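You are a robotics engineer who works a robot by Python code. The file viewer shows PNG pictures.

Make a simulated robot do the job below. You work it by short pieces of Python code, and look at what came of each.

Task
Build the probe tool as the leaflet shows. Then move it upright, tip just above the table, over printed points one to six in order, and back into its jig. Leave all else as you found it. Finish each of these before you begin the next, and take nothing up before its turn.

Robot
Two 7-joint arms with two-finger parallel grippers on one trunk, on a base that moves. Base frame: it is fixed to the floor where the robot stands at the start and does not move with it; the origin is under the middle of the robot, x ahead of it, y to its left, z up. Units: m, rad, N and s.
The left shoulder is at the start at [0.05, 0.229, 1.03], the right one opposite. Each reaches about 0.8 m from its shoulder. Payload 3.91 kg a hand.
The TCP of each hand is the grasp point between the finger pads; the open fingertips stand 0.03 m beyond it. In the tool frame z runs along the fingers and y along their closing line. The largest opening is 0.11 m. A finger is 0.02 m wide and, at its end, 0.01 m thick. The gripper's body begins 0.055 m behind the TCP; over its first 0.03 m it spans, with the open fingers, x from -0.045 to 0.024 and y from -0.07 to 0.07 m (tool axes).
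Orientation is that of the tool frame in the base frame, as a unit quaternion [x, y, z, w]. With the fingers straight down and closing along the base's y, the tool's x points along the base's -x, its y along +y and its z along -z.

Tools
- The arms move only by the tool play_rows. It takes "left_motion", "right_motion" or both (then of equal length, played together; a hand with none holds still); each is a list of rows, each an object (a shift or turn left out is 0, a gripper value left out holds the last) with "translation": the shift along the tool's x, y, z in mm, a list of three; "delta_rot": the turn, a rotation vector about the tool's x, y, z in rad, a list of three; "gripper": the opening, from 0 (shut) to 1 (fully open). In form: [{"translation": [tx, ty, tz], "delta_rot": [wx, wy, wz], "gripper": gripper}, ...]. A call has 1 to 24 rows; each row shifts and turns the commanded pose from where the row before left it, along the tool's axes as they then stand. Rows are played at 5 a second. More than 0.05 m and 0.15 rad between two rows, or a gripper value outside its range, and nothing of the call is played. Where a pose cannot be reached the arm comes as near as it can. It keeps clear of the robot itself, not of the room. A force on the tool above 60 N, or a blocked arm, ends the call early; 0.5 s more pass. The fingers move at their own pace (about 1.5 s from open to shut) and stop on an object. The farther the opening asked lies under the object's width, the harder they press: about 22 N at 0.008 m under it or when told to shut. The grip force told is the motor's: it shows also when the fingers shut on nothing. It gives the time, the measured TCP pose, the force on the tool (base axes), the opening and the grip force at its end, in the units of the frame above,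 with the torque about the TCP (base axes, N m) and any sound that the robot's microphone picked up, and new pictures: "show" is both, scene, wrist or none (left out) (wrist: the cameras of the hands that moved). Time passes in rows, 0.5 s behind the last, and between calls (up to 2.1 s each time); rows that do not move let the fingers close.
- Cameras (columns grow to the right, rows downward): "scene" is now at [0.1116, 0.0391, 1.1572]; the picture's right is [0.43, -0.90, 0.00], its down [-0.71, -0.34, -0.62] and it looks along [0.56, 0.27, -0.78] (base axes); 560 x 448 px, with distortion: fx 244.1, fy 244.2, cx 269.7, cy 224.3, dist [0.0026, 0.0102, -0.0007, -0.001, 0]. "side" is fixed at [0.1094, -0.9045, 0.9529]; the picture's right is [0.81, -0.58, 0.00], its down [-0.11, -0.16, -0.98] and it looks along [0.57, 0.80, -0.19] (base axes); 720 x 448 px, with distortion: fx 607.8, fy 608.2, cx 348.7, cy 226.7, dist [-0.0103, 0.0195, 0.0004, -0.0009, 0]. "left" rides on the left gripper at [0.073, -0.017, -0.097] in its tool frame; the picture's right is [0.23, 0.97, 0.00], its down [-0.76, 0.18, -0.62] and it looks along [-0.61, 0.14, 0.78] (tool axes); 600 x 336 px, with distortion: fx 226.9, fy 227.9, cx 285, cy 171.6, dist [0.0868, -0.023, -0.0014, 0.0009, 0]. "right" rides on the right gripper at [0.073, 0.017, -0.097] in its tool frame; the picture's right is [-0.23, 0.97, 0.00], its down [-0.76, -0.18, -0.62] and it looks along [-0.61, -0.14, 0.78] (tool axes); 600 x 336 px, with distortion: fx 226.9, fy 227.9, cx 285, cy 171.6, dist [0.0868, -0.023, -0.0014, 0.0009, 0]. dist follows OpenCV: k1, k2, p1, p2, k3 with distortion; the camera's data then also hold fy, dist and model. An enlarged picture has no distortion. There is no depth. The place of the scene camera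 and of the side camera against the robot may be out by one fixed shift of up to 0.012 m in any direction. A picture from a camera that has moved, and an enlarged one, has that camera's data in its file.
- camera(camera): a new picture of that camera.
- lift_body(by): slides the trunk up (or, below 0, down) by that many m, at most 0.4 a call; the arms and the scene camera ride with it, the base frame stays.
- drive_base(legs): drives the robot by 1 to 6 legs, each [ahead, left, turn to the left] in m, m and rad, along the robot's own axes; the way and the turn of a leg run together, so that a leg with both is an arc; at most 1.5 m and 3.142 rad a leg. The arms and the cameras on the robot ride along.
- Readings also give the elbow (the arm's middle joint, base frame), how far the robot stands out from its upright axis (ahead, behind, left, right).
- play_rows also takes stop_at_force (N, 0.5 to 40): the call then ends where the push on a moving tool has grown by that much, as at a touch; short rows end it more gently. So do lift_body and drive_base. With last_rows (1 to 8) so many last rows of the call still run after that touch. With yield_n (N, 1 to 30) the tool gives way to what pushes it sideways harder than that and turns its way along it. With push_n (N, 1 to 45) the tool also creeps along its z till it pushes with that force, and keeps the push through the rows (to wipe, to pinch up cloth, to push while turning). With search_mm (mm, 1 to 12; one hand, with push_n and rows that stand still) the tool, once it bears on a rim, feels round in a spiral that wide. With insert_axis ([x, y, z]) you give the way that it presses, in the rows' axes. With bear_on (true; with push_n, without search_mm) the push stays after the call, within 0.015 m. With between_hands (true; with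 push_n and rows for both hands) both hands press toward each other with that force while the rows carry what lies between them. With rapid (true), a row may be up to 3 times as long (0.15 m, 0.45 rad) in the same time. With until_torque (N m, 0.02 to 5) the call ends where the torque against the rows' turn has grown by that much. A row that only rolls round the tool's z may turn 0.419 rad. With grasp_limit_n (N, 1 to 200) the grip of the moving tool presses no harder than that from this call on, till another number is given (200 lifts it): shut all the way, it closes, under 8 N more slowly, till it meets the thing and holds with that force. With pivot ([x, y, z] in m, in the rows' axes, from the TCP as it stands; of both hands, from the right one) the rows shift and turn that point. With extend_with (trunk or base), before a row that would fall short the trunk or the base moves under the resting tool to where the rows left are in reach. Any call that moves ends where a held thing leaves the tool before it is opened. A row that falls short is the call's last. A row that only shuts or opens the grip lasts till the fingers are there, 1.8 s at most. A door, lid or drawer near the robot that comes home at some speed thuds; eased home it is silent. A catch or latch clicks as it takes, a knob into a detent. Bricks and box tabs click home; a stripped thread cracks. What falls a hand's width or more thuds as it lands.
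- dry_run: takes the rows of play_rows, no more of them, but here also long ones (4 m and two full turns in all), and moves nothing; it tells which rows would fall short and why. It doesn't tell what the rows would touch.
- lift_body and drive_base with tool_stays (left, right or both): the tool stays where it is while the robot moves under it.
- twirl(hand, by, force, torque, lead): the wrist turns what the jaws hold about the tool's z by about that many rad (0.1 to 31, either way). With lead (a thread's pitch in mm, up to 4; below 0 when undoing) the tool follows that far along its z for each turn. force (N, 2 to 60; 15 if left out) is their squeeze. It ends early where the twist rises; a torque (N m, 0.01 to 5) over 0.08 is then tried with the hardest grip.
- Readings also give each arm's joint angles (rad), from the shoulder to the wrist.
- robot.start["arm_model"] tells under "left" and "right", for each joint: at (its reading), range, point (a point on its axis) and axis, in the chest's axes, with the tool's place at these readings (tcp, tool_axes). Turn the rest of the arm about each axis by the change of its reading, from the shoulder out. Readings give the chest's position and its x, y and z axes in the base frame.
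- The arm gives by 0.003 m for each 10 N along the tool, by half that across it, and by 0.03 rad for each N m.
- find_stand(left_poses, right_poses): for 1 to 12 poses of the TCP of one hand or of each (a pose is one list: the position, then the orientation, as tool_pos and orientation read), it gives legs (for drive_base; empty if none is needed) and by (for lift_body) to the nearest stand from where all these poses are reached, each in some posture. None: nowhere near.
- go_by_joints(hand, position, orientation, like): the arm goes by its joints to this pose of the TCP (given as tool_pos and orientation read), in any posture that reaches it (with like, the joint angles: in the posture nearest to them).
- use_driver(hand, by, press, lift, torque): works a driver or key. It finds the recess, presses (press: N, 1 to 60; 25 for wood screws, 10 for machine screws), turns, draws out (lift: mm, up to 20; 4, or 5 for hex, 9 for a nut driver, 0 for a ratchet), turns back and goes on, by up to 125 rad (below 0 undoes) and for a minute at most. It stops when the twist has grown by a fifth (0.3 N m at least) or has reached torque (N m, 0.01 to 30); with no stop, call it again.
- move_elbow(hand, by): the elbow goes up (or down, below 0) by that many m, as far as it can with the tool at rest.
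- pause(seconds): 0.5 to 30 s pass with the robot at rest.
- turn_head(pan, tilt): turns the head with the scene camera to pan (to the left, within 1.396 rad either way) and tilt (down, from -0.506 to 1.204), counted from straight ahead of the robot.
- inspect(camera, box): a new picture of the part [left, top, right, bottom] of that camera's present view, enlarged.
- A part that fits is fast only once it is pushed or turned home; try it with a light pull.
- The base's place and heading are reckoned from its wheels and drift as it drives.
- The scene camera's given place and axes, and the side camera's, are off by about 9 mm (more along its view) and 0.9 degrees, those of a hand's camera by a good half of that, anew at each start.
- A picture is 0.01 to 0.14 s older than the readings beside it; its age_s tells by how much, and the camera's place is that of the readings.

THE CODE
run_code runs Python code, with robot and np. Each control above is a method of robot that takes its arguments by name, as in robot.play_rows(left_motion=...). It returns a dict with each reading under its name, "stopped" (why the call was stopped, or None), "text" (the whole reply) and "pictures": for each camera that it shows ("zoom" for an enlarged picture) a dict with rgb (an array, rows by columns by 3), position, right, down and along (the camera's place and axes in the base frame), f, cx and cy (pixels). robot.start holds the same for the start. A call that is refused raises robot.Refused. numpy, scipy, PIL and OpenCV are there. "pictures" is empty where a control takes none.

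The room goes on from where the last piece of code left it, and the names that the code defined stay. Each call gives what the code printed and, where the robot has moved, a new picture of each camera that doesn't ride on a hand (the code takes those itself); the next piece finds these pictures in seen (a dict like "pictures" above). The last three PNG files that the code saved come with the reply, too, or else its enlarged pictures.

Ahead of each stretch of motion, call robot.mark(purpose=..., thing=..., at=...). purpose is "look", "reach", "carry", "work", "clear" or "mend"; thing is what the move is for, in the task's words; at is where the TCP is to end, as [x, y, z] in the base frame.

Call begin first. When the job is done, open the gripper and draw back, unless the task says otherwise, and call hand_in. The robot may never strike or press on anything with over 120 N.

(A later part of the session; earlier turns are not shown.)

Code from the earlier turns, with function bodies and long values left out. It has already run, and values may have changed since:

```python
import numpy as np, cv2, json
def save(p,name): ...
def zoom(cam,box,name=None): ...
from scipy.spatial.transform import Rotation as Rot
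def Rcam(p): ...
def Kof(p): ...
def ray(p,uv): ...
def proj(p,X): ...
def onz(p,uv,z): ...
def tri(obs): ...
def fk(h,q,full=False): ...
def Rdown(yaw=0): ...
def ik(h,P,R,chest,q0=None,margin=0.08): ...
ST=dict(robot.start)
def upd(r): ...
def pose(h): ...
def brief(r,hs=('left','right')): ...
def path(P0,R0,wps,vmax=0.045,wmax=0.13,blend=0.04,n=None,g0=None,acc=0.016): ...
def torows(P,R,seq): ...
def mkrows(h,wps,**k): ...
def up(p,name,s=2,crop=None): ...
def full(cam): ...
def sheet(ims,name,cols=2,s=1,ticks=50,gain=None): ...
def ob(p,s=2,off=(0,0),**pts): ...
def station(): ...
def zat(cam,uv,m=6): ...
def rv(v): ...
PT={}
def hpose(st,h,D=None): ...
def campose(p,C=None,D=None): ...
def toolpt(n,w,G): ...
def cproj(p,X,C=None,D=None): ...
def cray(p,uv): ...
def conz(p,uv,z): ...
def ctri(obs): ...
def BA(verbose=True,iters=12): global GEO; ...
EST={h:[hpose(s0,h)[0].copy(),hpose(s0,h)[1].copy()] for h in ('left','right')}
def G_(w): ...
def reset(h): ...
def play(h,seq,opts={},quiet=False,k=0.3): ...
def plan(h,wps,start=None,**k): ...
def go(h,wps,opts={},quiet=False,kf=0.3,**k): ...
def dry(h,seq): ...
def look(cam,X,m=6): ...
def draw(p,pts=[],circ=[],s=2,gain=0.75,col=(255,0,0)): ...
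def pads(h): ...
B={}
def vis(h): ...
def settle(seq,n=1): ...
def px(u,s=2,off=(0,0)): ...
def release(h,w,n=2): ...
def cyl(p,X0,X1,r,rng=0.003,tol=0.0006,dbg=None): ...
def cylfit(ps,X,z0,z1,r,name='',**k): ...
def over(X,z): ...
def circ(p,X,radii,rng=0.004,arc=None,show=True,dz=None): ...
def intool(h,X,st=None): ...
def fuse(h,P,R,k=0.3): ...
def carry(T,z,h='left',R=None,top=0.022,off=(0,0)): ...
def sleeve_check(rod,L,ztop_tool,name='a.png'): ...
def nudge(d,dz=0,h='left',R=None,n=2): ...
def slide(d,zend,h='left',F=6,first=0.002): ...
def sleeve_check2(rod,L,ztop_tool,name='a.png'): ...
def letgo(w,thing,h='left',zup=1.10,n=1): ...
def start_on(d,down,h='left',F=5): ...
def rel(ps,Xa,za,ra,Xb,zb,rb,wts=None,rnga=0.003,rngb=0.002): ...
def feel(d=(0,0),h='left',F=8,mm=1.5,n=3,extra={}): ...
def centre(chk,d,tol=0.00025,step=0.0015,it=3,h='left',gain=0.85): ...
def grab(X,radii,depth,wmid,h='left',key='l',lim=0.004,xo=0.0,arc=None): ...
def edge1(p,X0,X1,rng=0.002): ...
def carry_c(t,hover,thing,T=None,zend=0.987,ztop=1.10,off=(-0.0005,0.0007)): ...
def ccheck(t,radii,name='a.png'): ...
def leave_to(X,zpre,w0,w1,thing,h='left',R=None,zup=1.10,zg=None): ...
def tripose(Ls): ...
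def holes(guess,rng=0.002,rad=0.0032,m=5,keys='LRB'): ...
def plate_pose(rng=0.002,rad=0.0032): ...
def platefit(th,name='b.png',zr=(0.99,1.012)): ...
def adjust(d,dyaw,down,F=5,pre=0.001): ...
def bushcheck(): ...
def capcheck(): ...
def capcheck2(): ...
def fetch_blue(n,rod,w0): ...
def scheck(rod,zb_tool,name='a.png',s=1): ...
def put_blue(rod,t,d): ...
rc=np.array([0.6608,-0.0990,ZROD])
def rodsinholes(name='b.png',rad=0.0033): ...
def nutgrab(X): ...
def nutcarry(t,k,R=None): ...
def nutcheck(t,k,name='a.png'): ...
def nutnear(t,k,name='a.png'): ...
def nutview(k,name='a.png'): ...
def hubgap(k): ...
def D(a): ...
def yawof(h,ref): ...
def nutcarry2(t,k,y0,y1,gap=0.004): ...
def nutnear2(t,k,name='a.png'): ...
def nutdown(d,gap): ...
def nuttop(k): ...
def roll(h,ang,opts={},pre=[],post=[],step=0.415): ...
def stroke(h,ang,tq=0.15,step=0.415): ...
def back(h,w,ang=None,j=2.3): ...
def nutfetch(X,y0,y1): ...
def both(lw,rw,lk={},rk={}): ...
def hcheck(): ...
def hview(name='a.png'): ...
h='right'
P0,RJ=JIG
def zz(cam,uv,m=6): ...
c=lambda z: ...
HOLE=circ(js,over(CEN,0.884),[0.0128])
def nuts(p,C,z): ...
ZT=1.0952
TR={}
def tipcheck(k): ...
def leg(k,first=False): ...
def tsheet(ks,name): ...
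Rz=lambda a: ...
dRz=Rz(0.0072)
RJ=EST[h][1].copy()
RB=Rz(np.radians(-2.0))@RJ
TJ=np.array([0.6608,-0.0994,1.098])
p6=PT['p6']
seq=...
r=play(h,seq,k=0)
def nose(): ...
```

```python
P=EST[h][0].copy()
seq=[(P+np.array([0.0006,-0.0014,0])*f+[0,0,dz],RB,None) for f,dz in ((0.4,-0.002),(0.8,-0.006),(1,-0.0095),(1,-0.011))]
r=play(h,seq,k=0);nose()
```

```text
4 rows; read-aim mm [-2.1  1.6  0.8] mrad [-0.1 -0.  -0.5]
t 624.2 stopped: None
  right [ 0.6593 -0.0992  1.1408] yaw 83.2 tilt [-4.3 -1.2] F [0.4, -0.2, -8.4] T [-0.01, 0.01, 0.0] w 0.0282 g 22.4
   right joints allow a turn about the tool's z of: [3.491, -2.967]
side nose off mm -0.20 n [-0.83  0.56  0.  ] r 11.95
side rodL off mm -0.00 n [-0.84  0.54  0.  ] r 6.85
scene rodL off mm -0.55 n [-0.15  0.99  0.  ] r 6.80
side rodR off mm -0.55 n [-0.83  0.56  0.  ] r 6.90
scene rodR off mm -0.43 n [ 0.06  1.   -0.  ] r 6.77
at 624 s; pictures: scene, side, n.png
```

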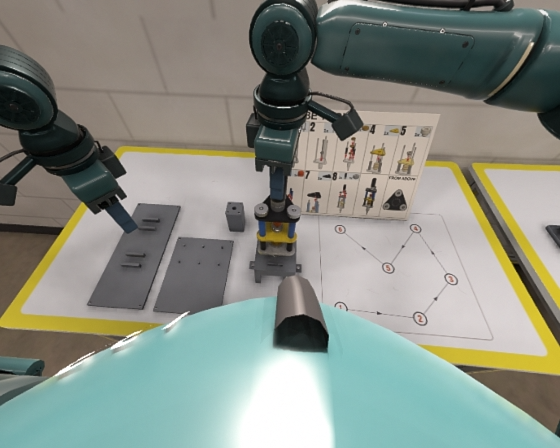

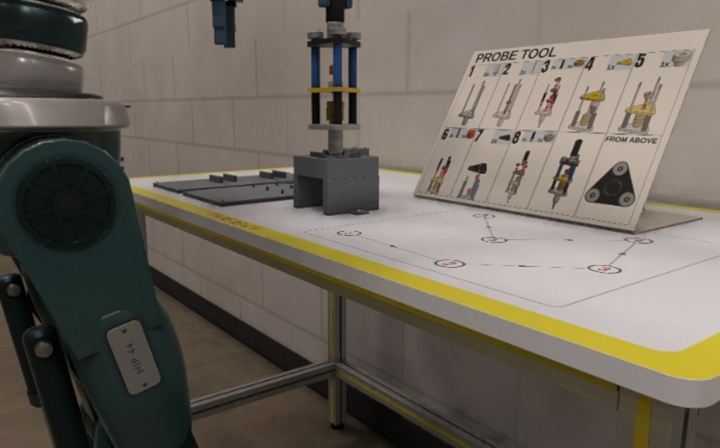

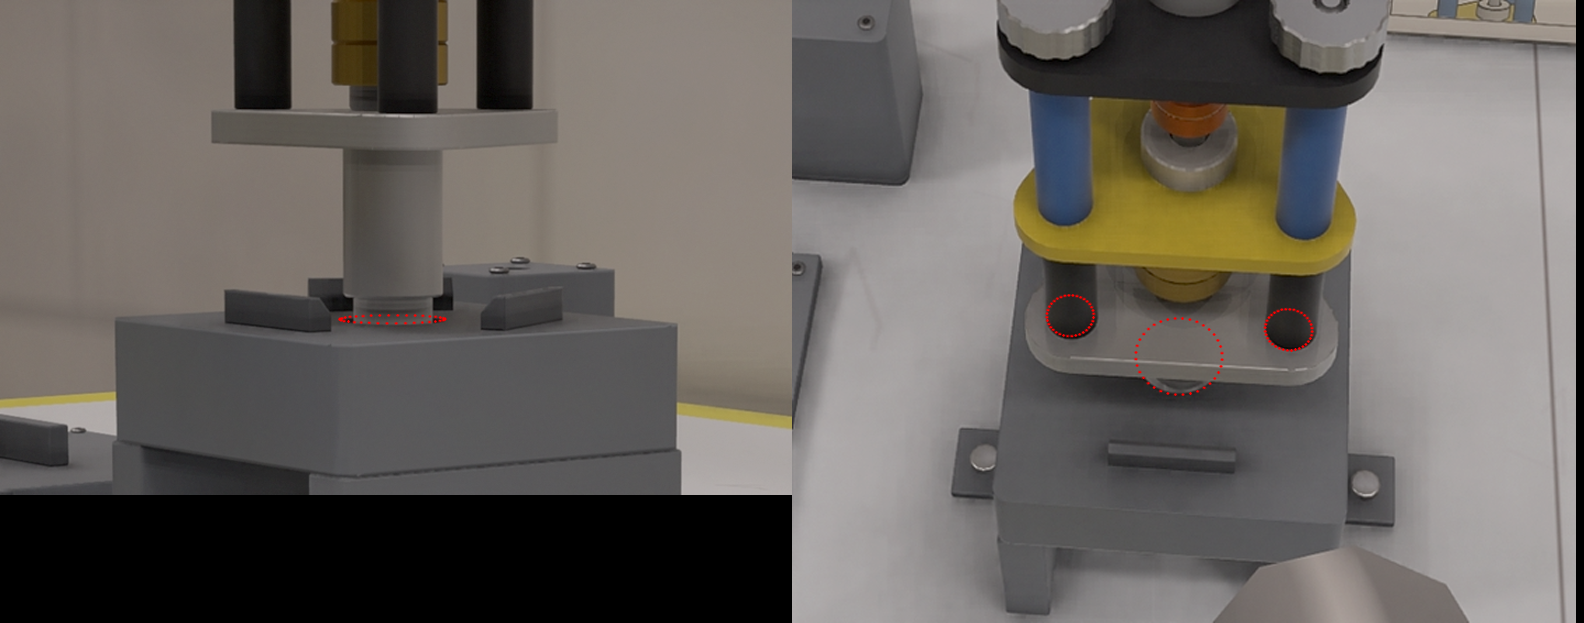

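```python
P=EST[h][0].copy()
dzs=[-0.002,-0.005,-0.008,-0.012,-0.017,-0.022,-0.027,-0.032,-0.036,-0.039,-0.0415,-0.0435,-0.0455]
seq=[(P+[0,0.0003,dz],RB,None) for dz in dzs]
r=play(h,seq,opts=dict(stop_at_force=7),k=0)
B['k_s']=look('scene',over(rc,0.89));B['k_d']=look('side',over(rc,0.89))
sheet([draw(B['k_d'],s=1.1),draw(B['j_d'],s=1.1)],'k1.png',cols=2)
sheet([draw(B['k_s'],s=1.4),draw(B['j_s'],s=1.4)],'k2.png',cols=2)
```

```text
13 rows; read-aim mm [-1.2  2.3 38.9] mrad [-0.2 -2.8 -0.5]
t 625.7 stopped: stopped in row 5 (right hand): the force on the tool changed by as much as was asked; the commanded pose now lies on the row's line, as far along as the tool got
  right [ 0.6602 -0.0982  1.1334] yaw 83.2 tilt [-1.5 -1.3] F [0.2, 0.0, -8.6] T [-0.01, -0.06, -0.02] w 0.0282 g 21.9
   right joints allow a turn about the tool's z of: [2.967, -2.967] | stopped in row 5 (right hand): the force on the tool changed by as much as was asked; the commanded pose now lies on the row's line, as far along as the tool got
at 626 s; pictures: scene, side, k1.png, k2.png
```

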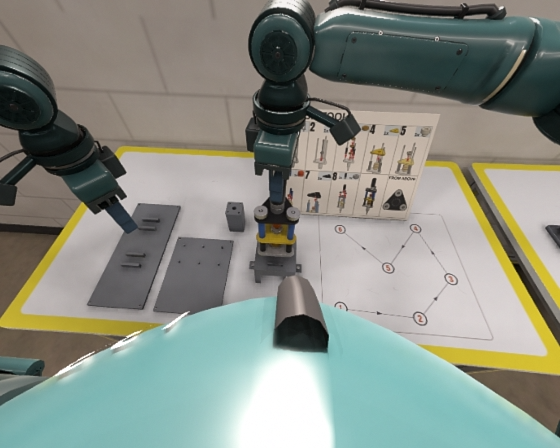

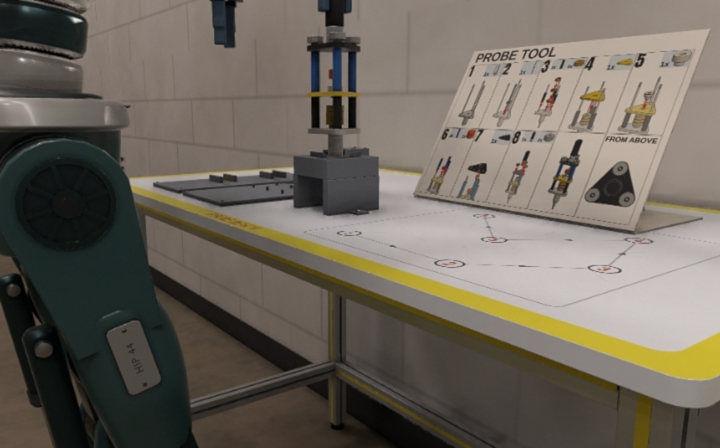

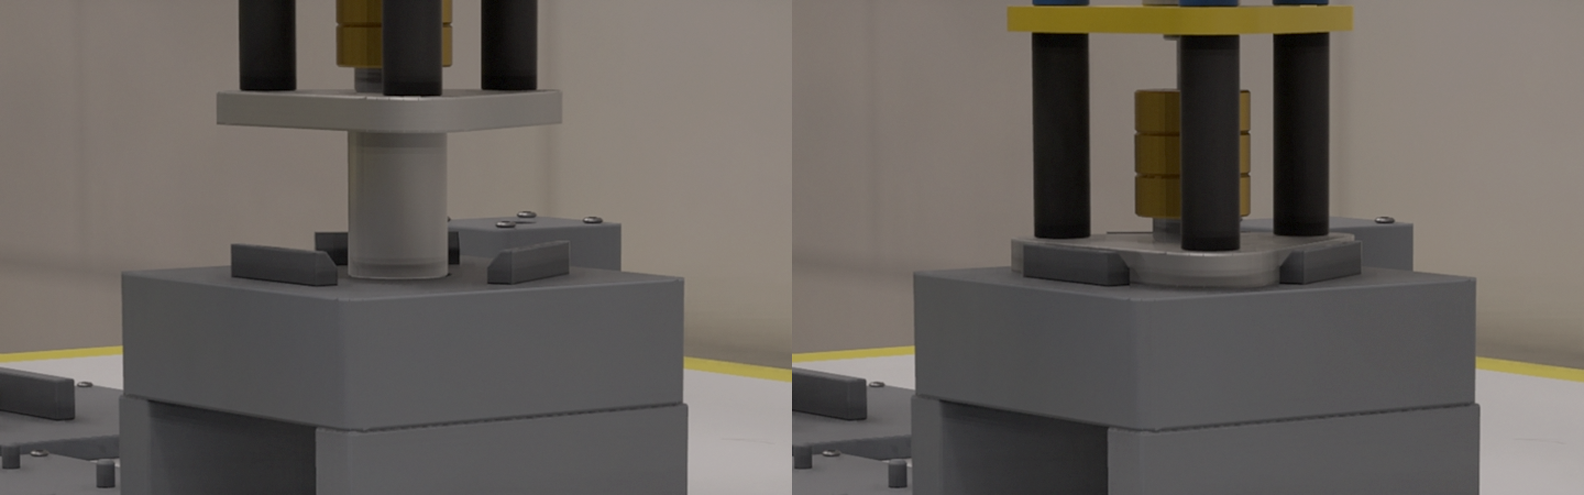

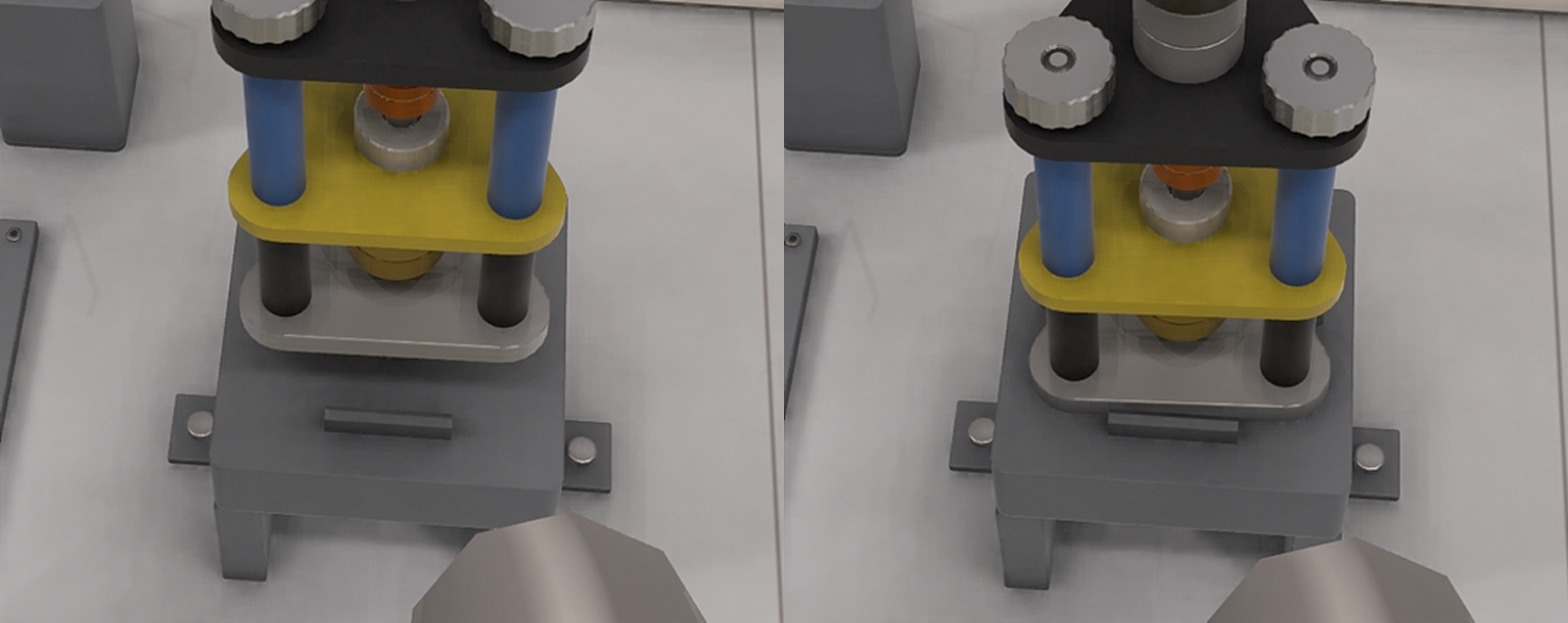

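```python
nose()
d=B['n_d'];u=cproj(d,over(HOLE,0.886))[0].astype(int)
im=draw(d,circ=[(over(HOLE,0.884),0.0127)],s=6,gain=0.6);im0=draw(d,s=6,gain=0.6)
sl=(slice((u[1]-35)*6,(u[1]+30)*6),slice((u[0]-90)*6,(u[0]+90)*6))
sheet([im[sl],im0[sl]],'k1.png',cols=1)
```

```text
side nose off mm 0.23 n [-0.83  0.56  0.  ] r 11.98
side rodL off mm 0.47 n [-0.84  0.54  0.  ] r 6.82
scene rodL off mm 0.45 n [-0.15  0.99  0.  ] r 6.75
side rodR off mm -0.35 n [-0.83  0.56  0.  ] r 6.65
scene rodR off mm 0.52 n [ 0.06  1.   -0.  ] r 6.77
at 626 s; pictures: n.png, k1.png
```

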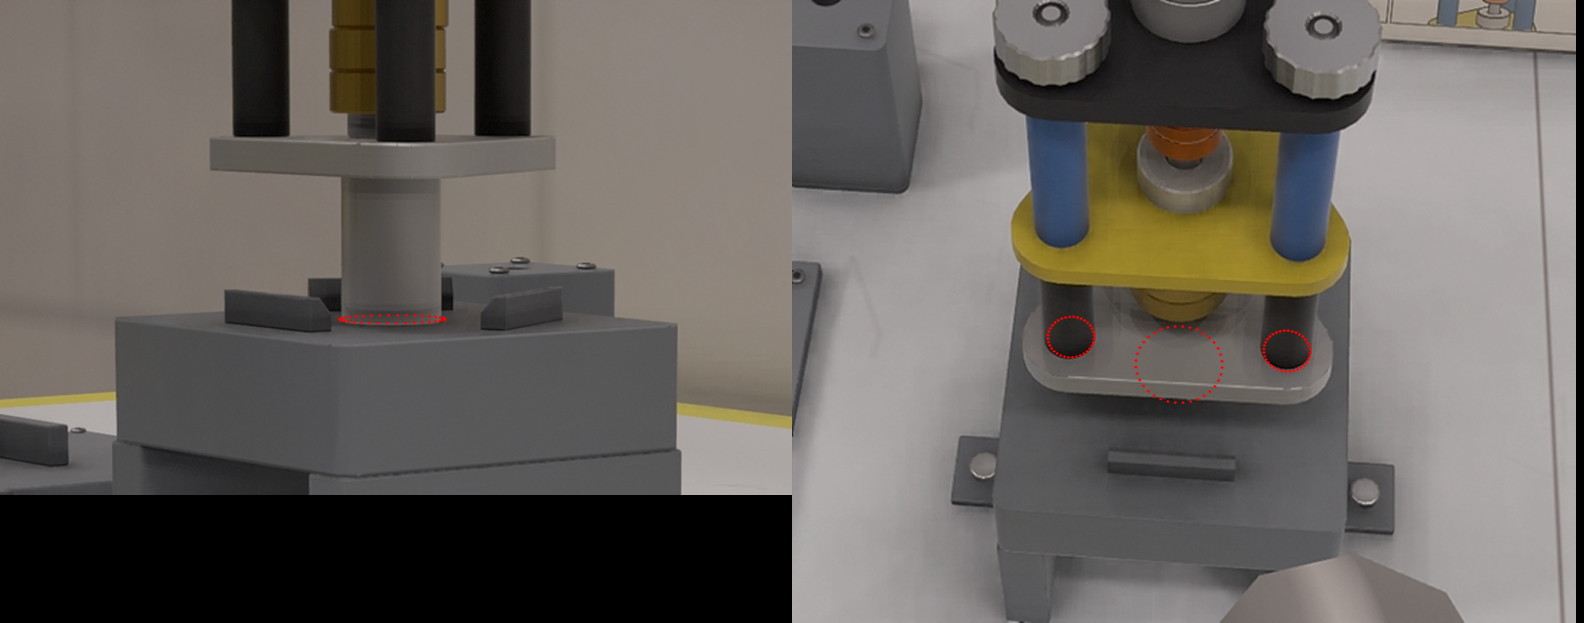

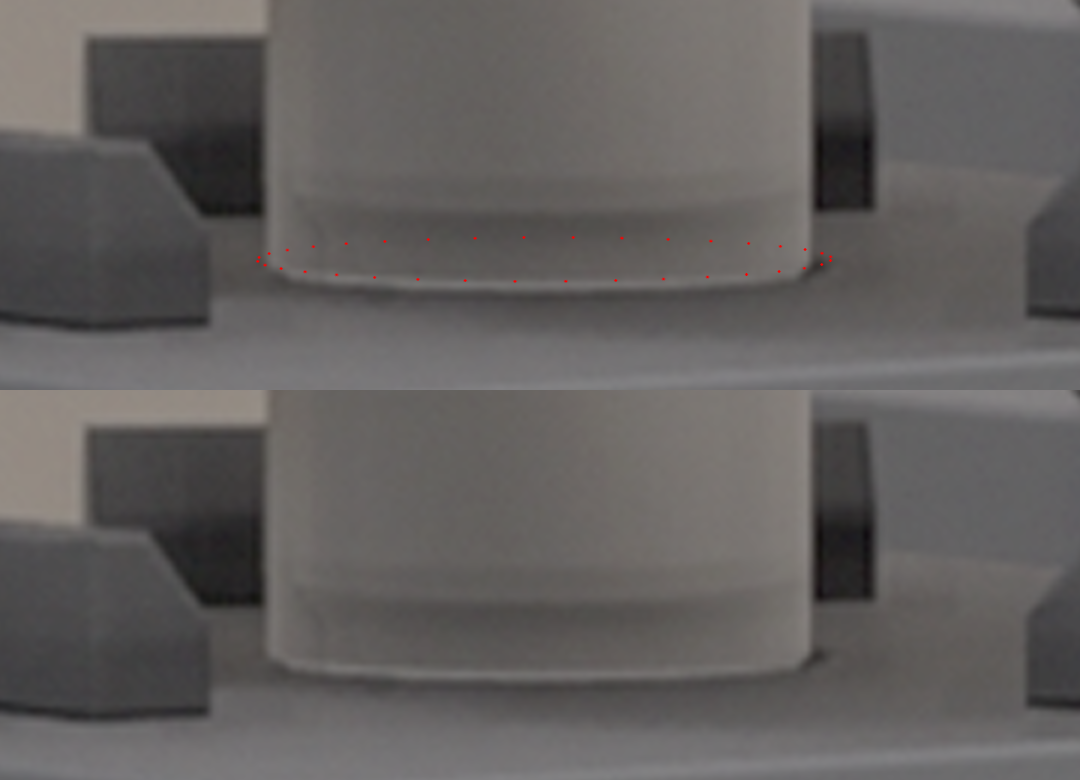

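```python
EST[h][1]=RB.copy()
P=EST[h][0].copy()
robot.mark(purpose='carry',thing='probe tool',at=[float(v) for v in TJ])
dzs=[0,-0.001,-0.003,-0.006,-0.011,-0.016,-0.021,-0.026,-0.030,-0.033,-0.035,-0.037,-0.0385]
seq=[(P+[0.0001,-0.0005,dz],RB,None) for dz in dzs]
r=play(h,seq,opts=dict(stop_at_force=10),k=0)
B['k_s']=look('scene',over(rc,0.89));B['k_d']=look('side',over(rc,0.89))
sheet([draw(B['k_d'],s=1.1),draw(B['j_d'],s=1.1)],'k1.png',cols=2)
sheet([draw(B['k_s'],s=1.4),draw(B['j_s'],s=1.4)],'k2.png',cols=2)
```

```text
13 rows; read-aim mm [-0.7 -1.3 39.3] mrad [-0.1 -0.  -0.5]
t 627.2 stopped: stopped in row 5 (right hand): the force on the tool changed by as much as was asked; the commanded pose now lies on the row's line, as far along as the tool got
  right [ 0.6596 -0.1     1.1342] yaw 83.2 tilt [-4.3 -1.2] F [-0.3, 0.5, -8.6] T [-0.01, -0.05, 0.01] w 0.0282 g 22.1
   right joints allow a turn about the tool's z of: [2.967, -2.967] | stopped in row 5 (right hand): the force on the tool changed by as much as was asked; the commanded pose now lies on the row's line, as far along as the tool got
at 627 s; pictures: scene, side, k1.png, k2.png
```

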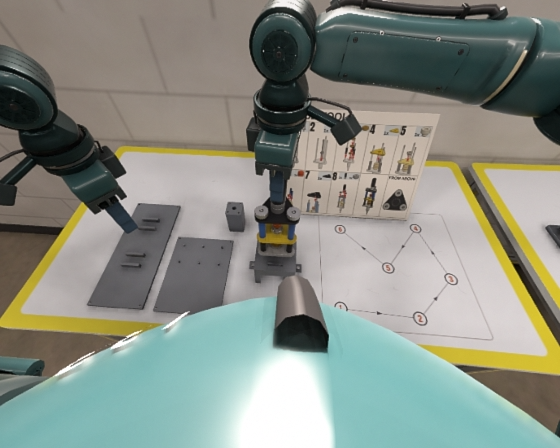

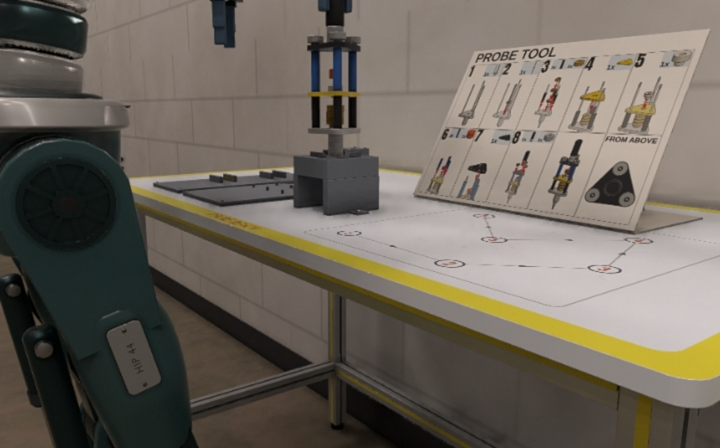

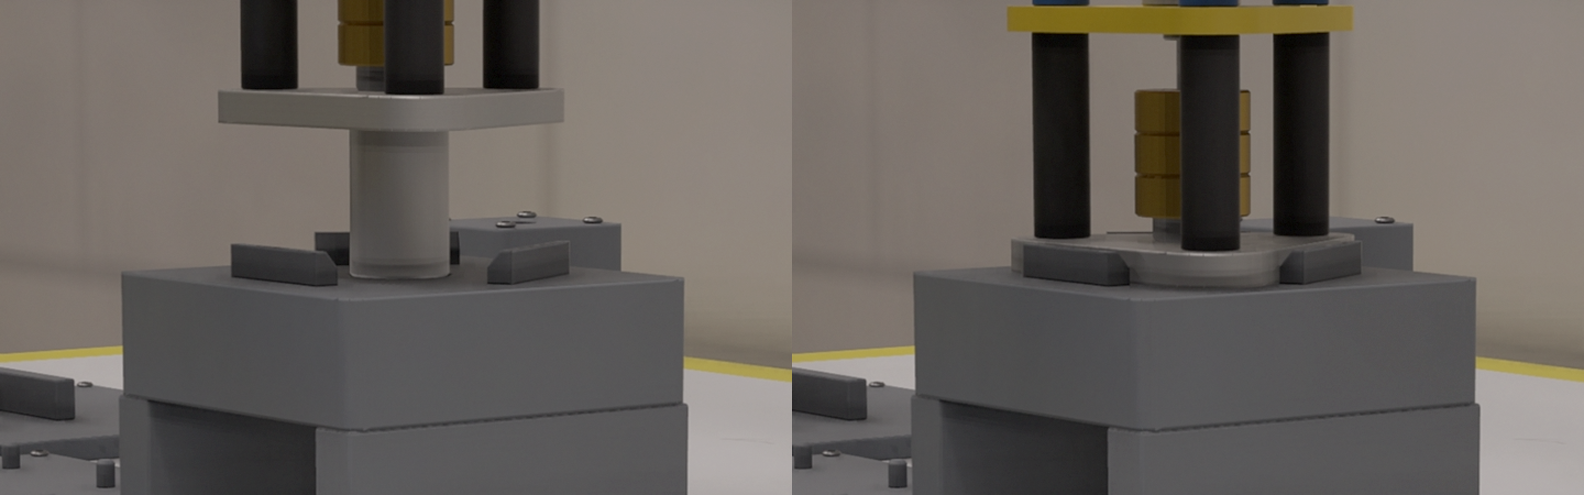

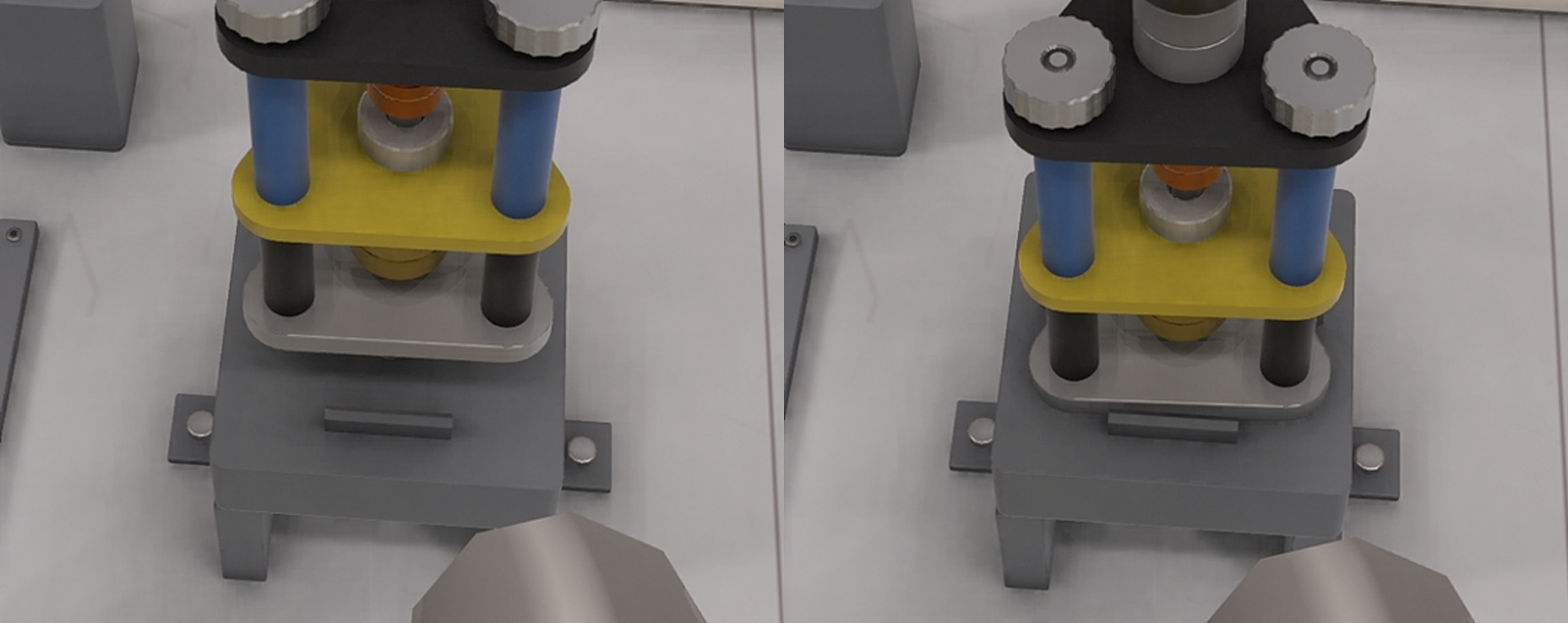

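```python
nose()
d=B['n_d'];u=cproj(d,over(HOLE,0.886))[0].astype(int)
im0=draw(d,s=6,gain=0.6)
sl=(slice((u[1]-35)*6,(u[1]+30)*6),slice((u[0]-90)*6,(u[0]+90)*6))
sheet([im0[sl]],'k1.png',cols=1)
L=full('left');L['cam']='left';L['st']=station();print(cproj(L,over(HOLE,0.886)))
try:
    B['n_l']=look('left',over(HOLE,0.89));sheet([draw(B['n_l'],circ=[(over(HOLE,0.884),0.0125)],s=2)],'k2.png',cols=1)
except Exception as e: print(e);sheet([draw(L,s=2)],'k2.png',cols=1)
```

```text
side nose off mm -0.20 n [-0.83  0.56  0.  ] r 11.95
side rodL off mm 0.07 n [-0.84  0.54  0.  ] r 6.82
scene rodL off mm -0.53 n [-0.15  0.99  0.  ] r 6.82
side rodR off mm -0.80 n [-0.83  0.56  0.  ] r 6.65
scene rodR off mm -0.45 n [ 0.06  1.   -0.  ] r 6.80
[[168.275  172.5888]]
at 627 s; pictures: n.png, k1.png, k2.png
```

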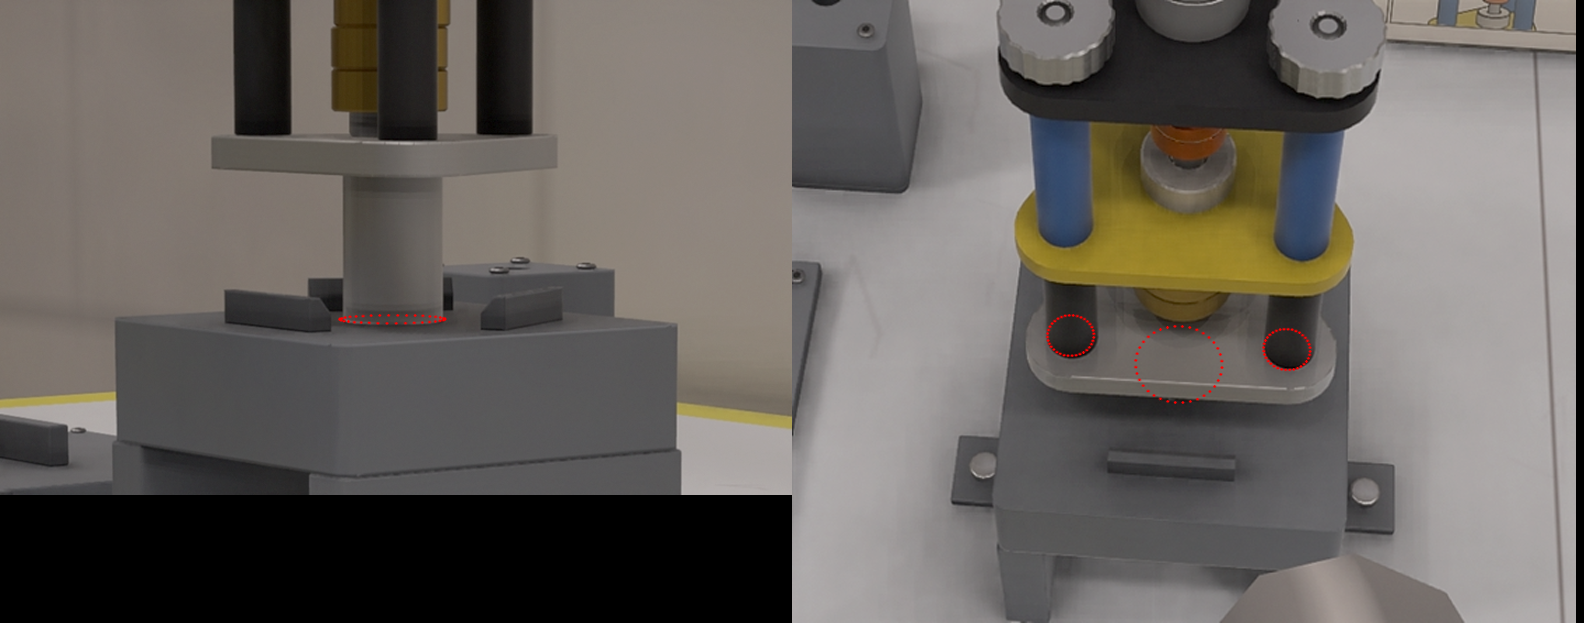

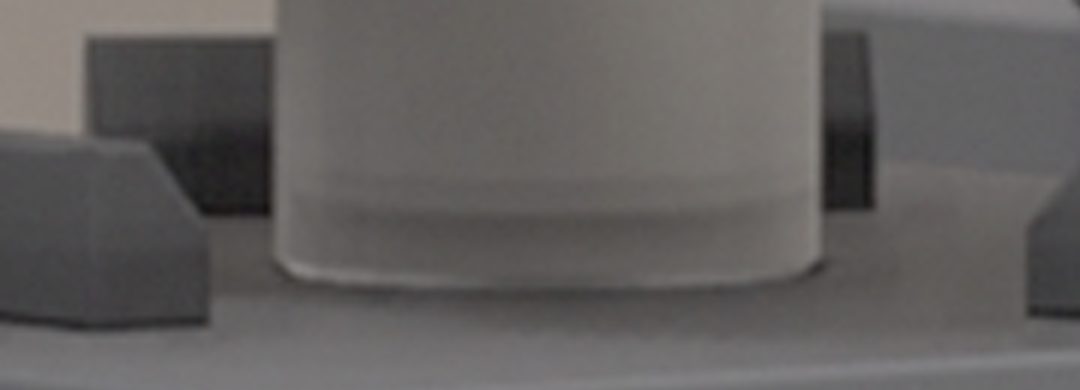

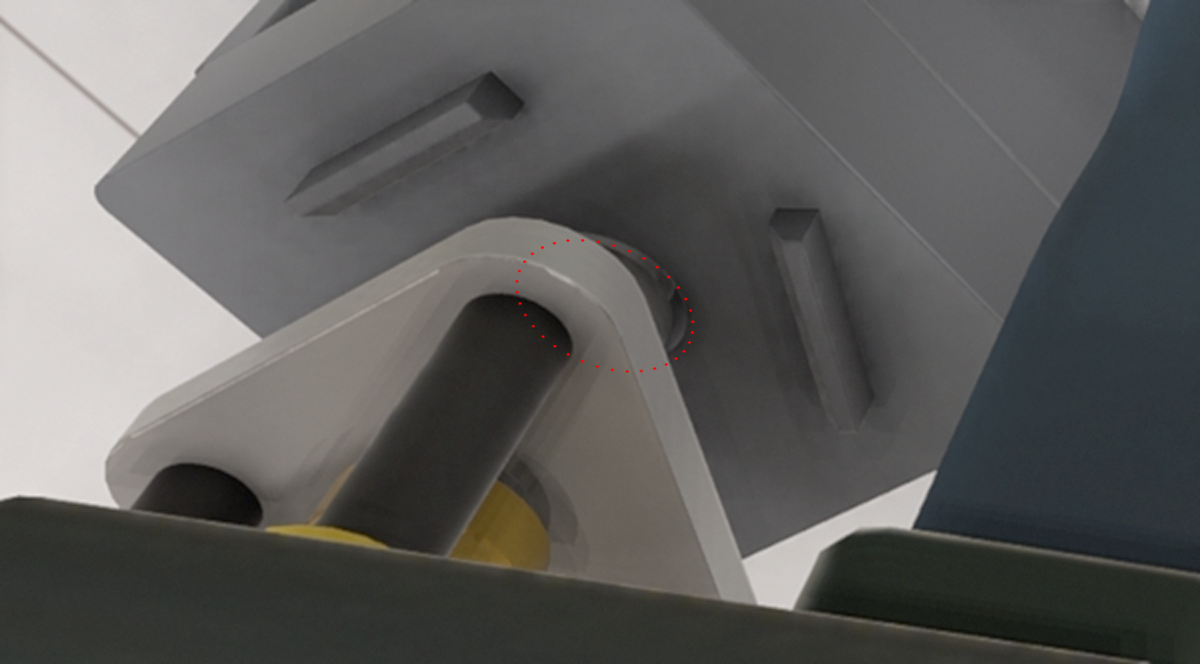

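```python
def hedge(p,X0,X1,rng=0.002):
    """level edge: returns the point on it nearest the middle, at that height"""
    X0=np.array(X0,float);X1=np.array(X1,float);ax=(X1-X0)/np.linalg.norm(X1-X0);n=np.array([-ax[1],ax[0],0])
    s=np.arange(-rng,rng,0.00002);t_=np.linspace(0,1,41);G=(X0[None,None]+t_[:,None,None]*(X1-X0)+s[None,:,None]*n).reshape(-1,3);uv=cproj(p,G).reshape(len(t_),len(s),2).astype(np.float32)
    im=cv2.remap(np.sqrt(p['rgb'].astype(np.float32)),uv[...,0],uv[...,1],cv2.INTER_CUBIC).mean(0)
    from scipy.ndimage import gaussian_filter1d as gf
    g=np.linalg.norm(gf(im,8,axis=0,order=1),axis=1);return s[g.argmax()]*1e3
def J(x,y,z,a=1.35,C=HOLE): return over(C,z)+Rz(np.radians(a))@np.array([x,y,0])*1e-3
def jigedges(p):
    l=hedge(p,J(-44,50,0.884),J(-34,50,0.884));r_=hedge(p,J(-44,-50,0.884),J(-34,-50,0.884))
    bl=hedge(p,J(-34.5,16,0.891),J(-33,16,0.891));br=hedge(p,J(-34.5,-16,0.891),J(-33,-16,0.891))
    return np.round([l,r_,(l+r_)/2],2)
def plate(p,z,a):
    out=[]
    for sg,arc in ((1,[(75,165)]),(-1,[(195,285)])):
        out.append(circ(p,J(-17,sg*29.44,z,a),[0.012],rng=0.0015,arc=arc))
    m=(out[0]+out[1])/2;ang=np.degrees(np.arctan2(*(out[0]-out[1])[[1,0]]))-90
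    print('  angle %.2f centre-HOLE'%ang,((m+Rz(np.radians(ang))@[0.017,0,0]-HOLE)[:2]*1e3).round(2))
d=B['n_d']
def ztop(d,z):
    n,s=edge1(d,J(-29,12,z),J(-29,-12,z),0.002);return z+s*n[2]
for nm,ps,pd,z,a in (('empty',B['jig_s'],None,0,0),('in jig',B['j_s'],B['j_d'],0.8917,3.24),('now',B['n_s'],B['n_d'],0.9275,1.35)):
    print(nm,'jig sides',jigedges(ps))
    if pd is not None:
        print('  z top',ztop(pd,z))
        for k,(x,y) in dict(L=(-17,29.44),R=(-17,-29.44),B=(34,0)).items():
            X=J(x,y,z,a)
            for p in (pd,ps):
                if p is ps and k=='B': continue
                n,o,ra,q=cyl(p,X+[0,0,0.003],X+[0,0,0.012],0.0068,tol=0.0002);print('  ',p['cam'],k,'off %.2f'%(o*1e3),n.round(2),'r %.2f'%(ra*1e3))
        plate(ps,z,a)
l=B['n_l'];u=cproj(l,over(HOLE,0.884))[0].astype(int)
sheet([draw(l,s=7,gain=0.55)[(u[1]-60)*7:(u[1]+45)*7,(u[0]-50)*7:(u[0]+80)*7]],'k2.png',cols=1)
s_=B['n_s'];u=cproj(s_,over(HOLE,0.884))[0].astype(int)
sheet([draw(s_,s=4,gain=0.6,circ=[(over(HOLE,0.884),0.0125),(J(-17,29.44,0.9275),0.012),(J(-17,-29.44,0.9275),0.012)])[(u[1]-70)*4:(u[1]+100)*4,(u[0]-140)*4:(u[0]+140)*4]],'k1.png',cols=1)
```

```text
empty jig sides [0.24 0.06 0.15]
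in jig jig sides [0.26 0.16 0.21]
  z top 0.8914518977565604
   side L off -0.05 [-0.85  0.53  0.  ] r 6.80
   scene L off -0.03 [-0.15  0.99  0.  ] r 6.82
   side R off -0.33 [-0.82  0.57  0.  ] r 6.62
   scene R off 0.15 [ 0.06  1.   -0.  ] r 6.80
   side B off -0.13 [-0.81  0.58  0.  ] r 6.77
circ scene d [-0.02  0.78] r [12.] q 1.11
circ scene d [-0.14 -0.8 ] r [12.] q 1.05
  angle 3.04 centre-HOLE [-0.08 -0.07]
now jig sides [0.24 0.16 0.2 ]
  z top 0.9281489448936493
   side L off 0.22 [-0.84  0.54  0.  ] r 6.82
   scene L off -0.63 [-0.15  0.99  0.  ] r 6.82
   side R off -0.58 [-0.83  0.56  0.  ] r 6.67
   scene R off -0.55 [ 0.06  1.   -0.  ] r 6.85
   side B off 0.07 [-0.81  0.58  0.  ] r 6.77
circ scene d [-0.71  0.22] r [12.] q 0.61
circ scene d [-0.25 -1.5 ] r [11.96] q 0.74
  angle 1.75 centre-HOLE [-0.48 -0.52]
at 627 s; pictures: k2.png, k1.png
```

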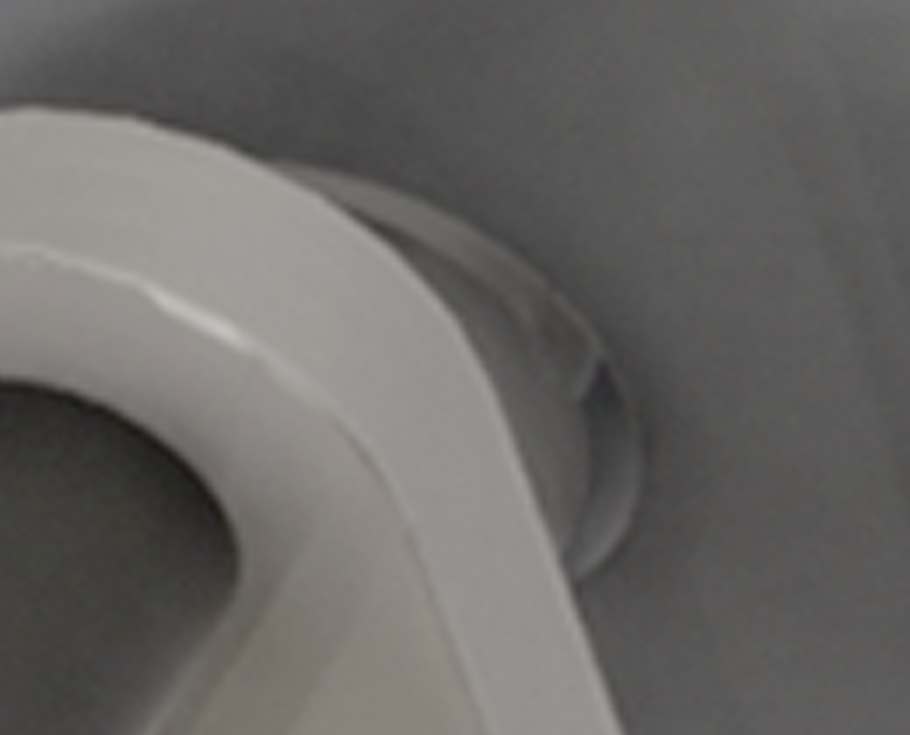

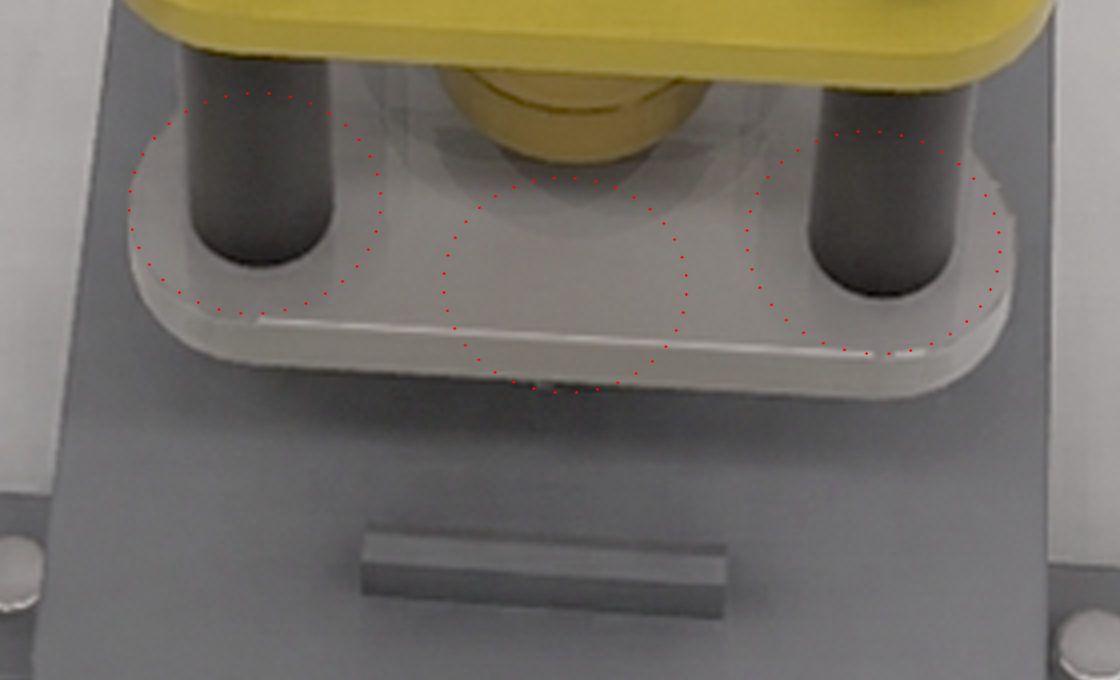

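```python
def noff():
    P=np.array(ST['right_tool_pos']);z=0.8917+P[2]-1.098
    pd=look('side',over(TJ,0.90));ps=look('scene',over(TJ,0.91));B['n_d']=pd;B['n_s']=ps;o={}
    for k,(x,y) in dict(L=(-17,29.44),R=(-17,-29.44),B=(34,0)).items():
        X=J(x,y,z,1.6)
        for p in (pd,ps):
            if p is ps and k=='B': continue
            o[p['cam']+k]=cyl(p,X+[0,0,0.003],X+[0,0,0.012],0.0068,tol=0.0002)[1]*1e3
    dy=(o['sceneL']+o['sceneR'])/2-0.06;lat=(o['sideL']+o['sideR']+o['sideB'])/3+0.17
    dx=(0.56*dy-lat)/0.83;print('nose off mm %.2f %.2f'%(dx,dy),'ztop %.4f'%ztop(pd,z));return np.array([dx,dy])
e=noff()
robot.mark(purpose='mend',thing='probe tool',at=[float(v) for v in TJ])
EST[h][1]=RB.copy()
r=nudge(-e*1e-3*0.9,0.0,h,n=2);e=noff()
```

```text
nose off mm -0.47 -0.59 ztop 0.9281
2 rows; read-aim mm [ 2.2  0.3 -0.1] mrad [-0.1 -0.  -0.5]
t 627.9 stopped: None
  right [ 0.6622 -0.0992  1.1341] yaw 83.2 tilt [-4.3 -1.2] F [-0.4, -1.2, -8.2] T [0.03, 0.01, 0.0] w 0.0282 g 21.7
   right joints allow a turn about the tool's z of: [2.967, -2.967]
nose off mm -0.33 0.40 ztop 0.9282
at 628 s; pictures: scene, side, 919_zoom.png, 922_zoom.png, 924_zoom.png
```

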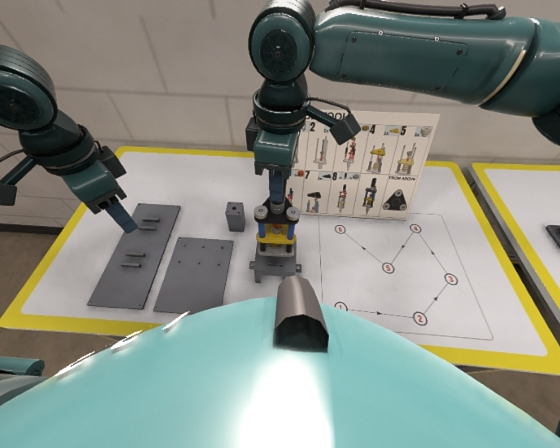

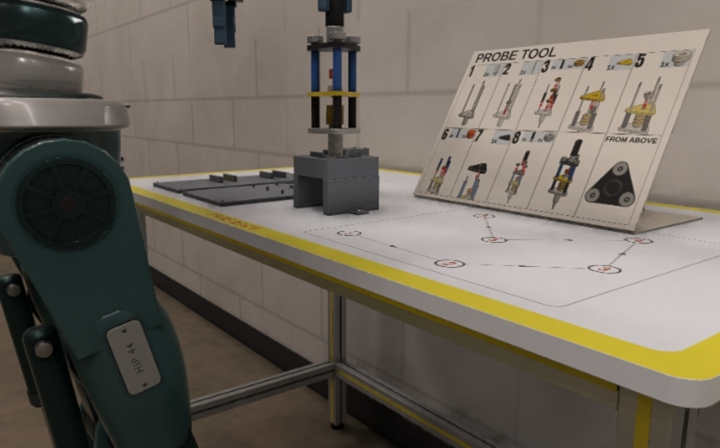

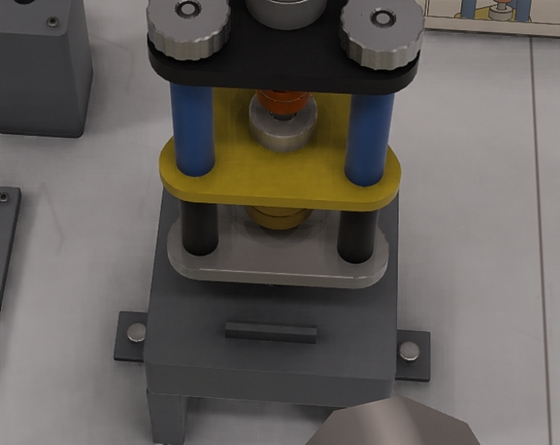

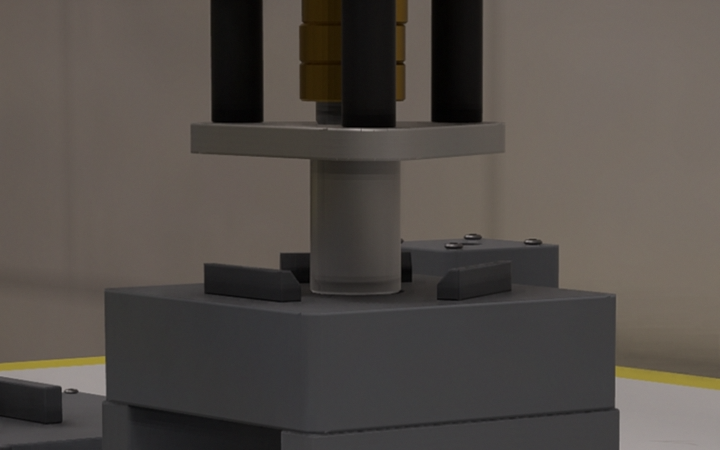

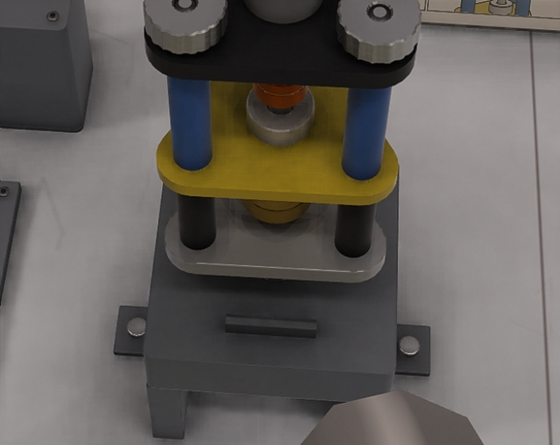

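```python
P=EST[h][0].copy()
steps=[(0.3,-0.1,0),(0.5,-0.2,-0.4),(0.6,-0.3,-0.8),(0.7,-0.4,-1.2),(0.7,-0.45,-1.7),(0.7,-0.45,-2.5),(0.6,-0.4,-4),(0.5,-0.35,-7)]+[(0.5,-0.35,z) for z in (-12,-17,-22,-27,-31,-34,-36,-38,-39.5)]
seq=[(P+np.array(s)*1e-3,RB,None) for s in steps]
r=play(h,seq,opts=dict(stop_at_force=11),k=0)
if ST['right_tool_pos'][2]>1.11: e=noff()
B['k_s']=look('scene',over(rc,0.89));B['k_d']=look('side',over(rc,0.89))
sheet([draw(B['k_d'],s=1.1),draw(B['j_d'],s=1.1)],'k1.png',cols=2)
sheet([draw(B['k_s'],s=1.4),draw(B['j_s'],s=1.4)],'k2.png',cols=2)
```

```text
17 rows; read-aim mm [ 0.9  0.9 39.5] mrad [-0.1 -0.  -0.5]
t 630.1 stopped: stopped in row 9 (right hand): the force on the tool changed by as much as was asked; the commanded pose now lies on the row's line, as far along as the tool got
  right [ 0.6614 -0.0989  1.1342] yaw 83.2 tilt [-4.3 -1.2] F [0.4, -0.1, -5.5] T [-0.04, -0.02, 0.0] w 0.0282 g 22.0
   right joints allow a turn about the tool's z of: [2.967, -2.967] | stopped in row 9 (right hand): the force on the tool changed by as much as was asked; the commanded pose now lies on the row's line, as far along as the tool got
nose off mm 0.50 -0.45 ztop 0.9281
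at 630 s; pictures: scene, side, k1.png, k2.png
```

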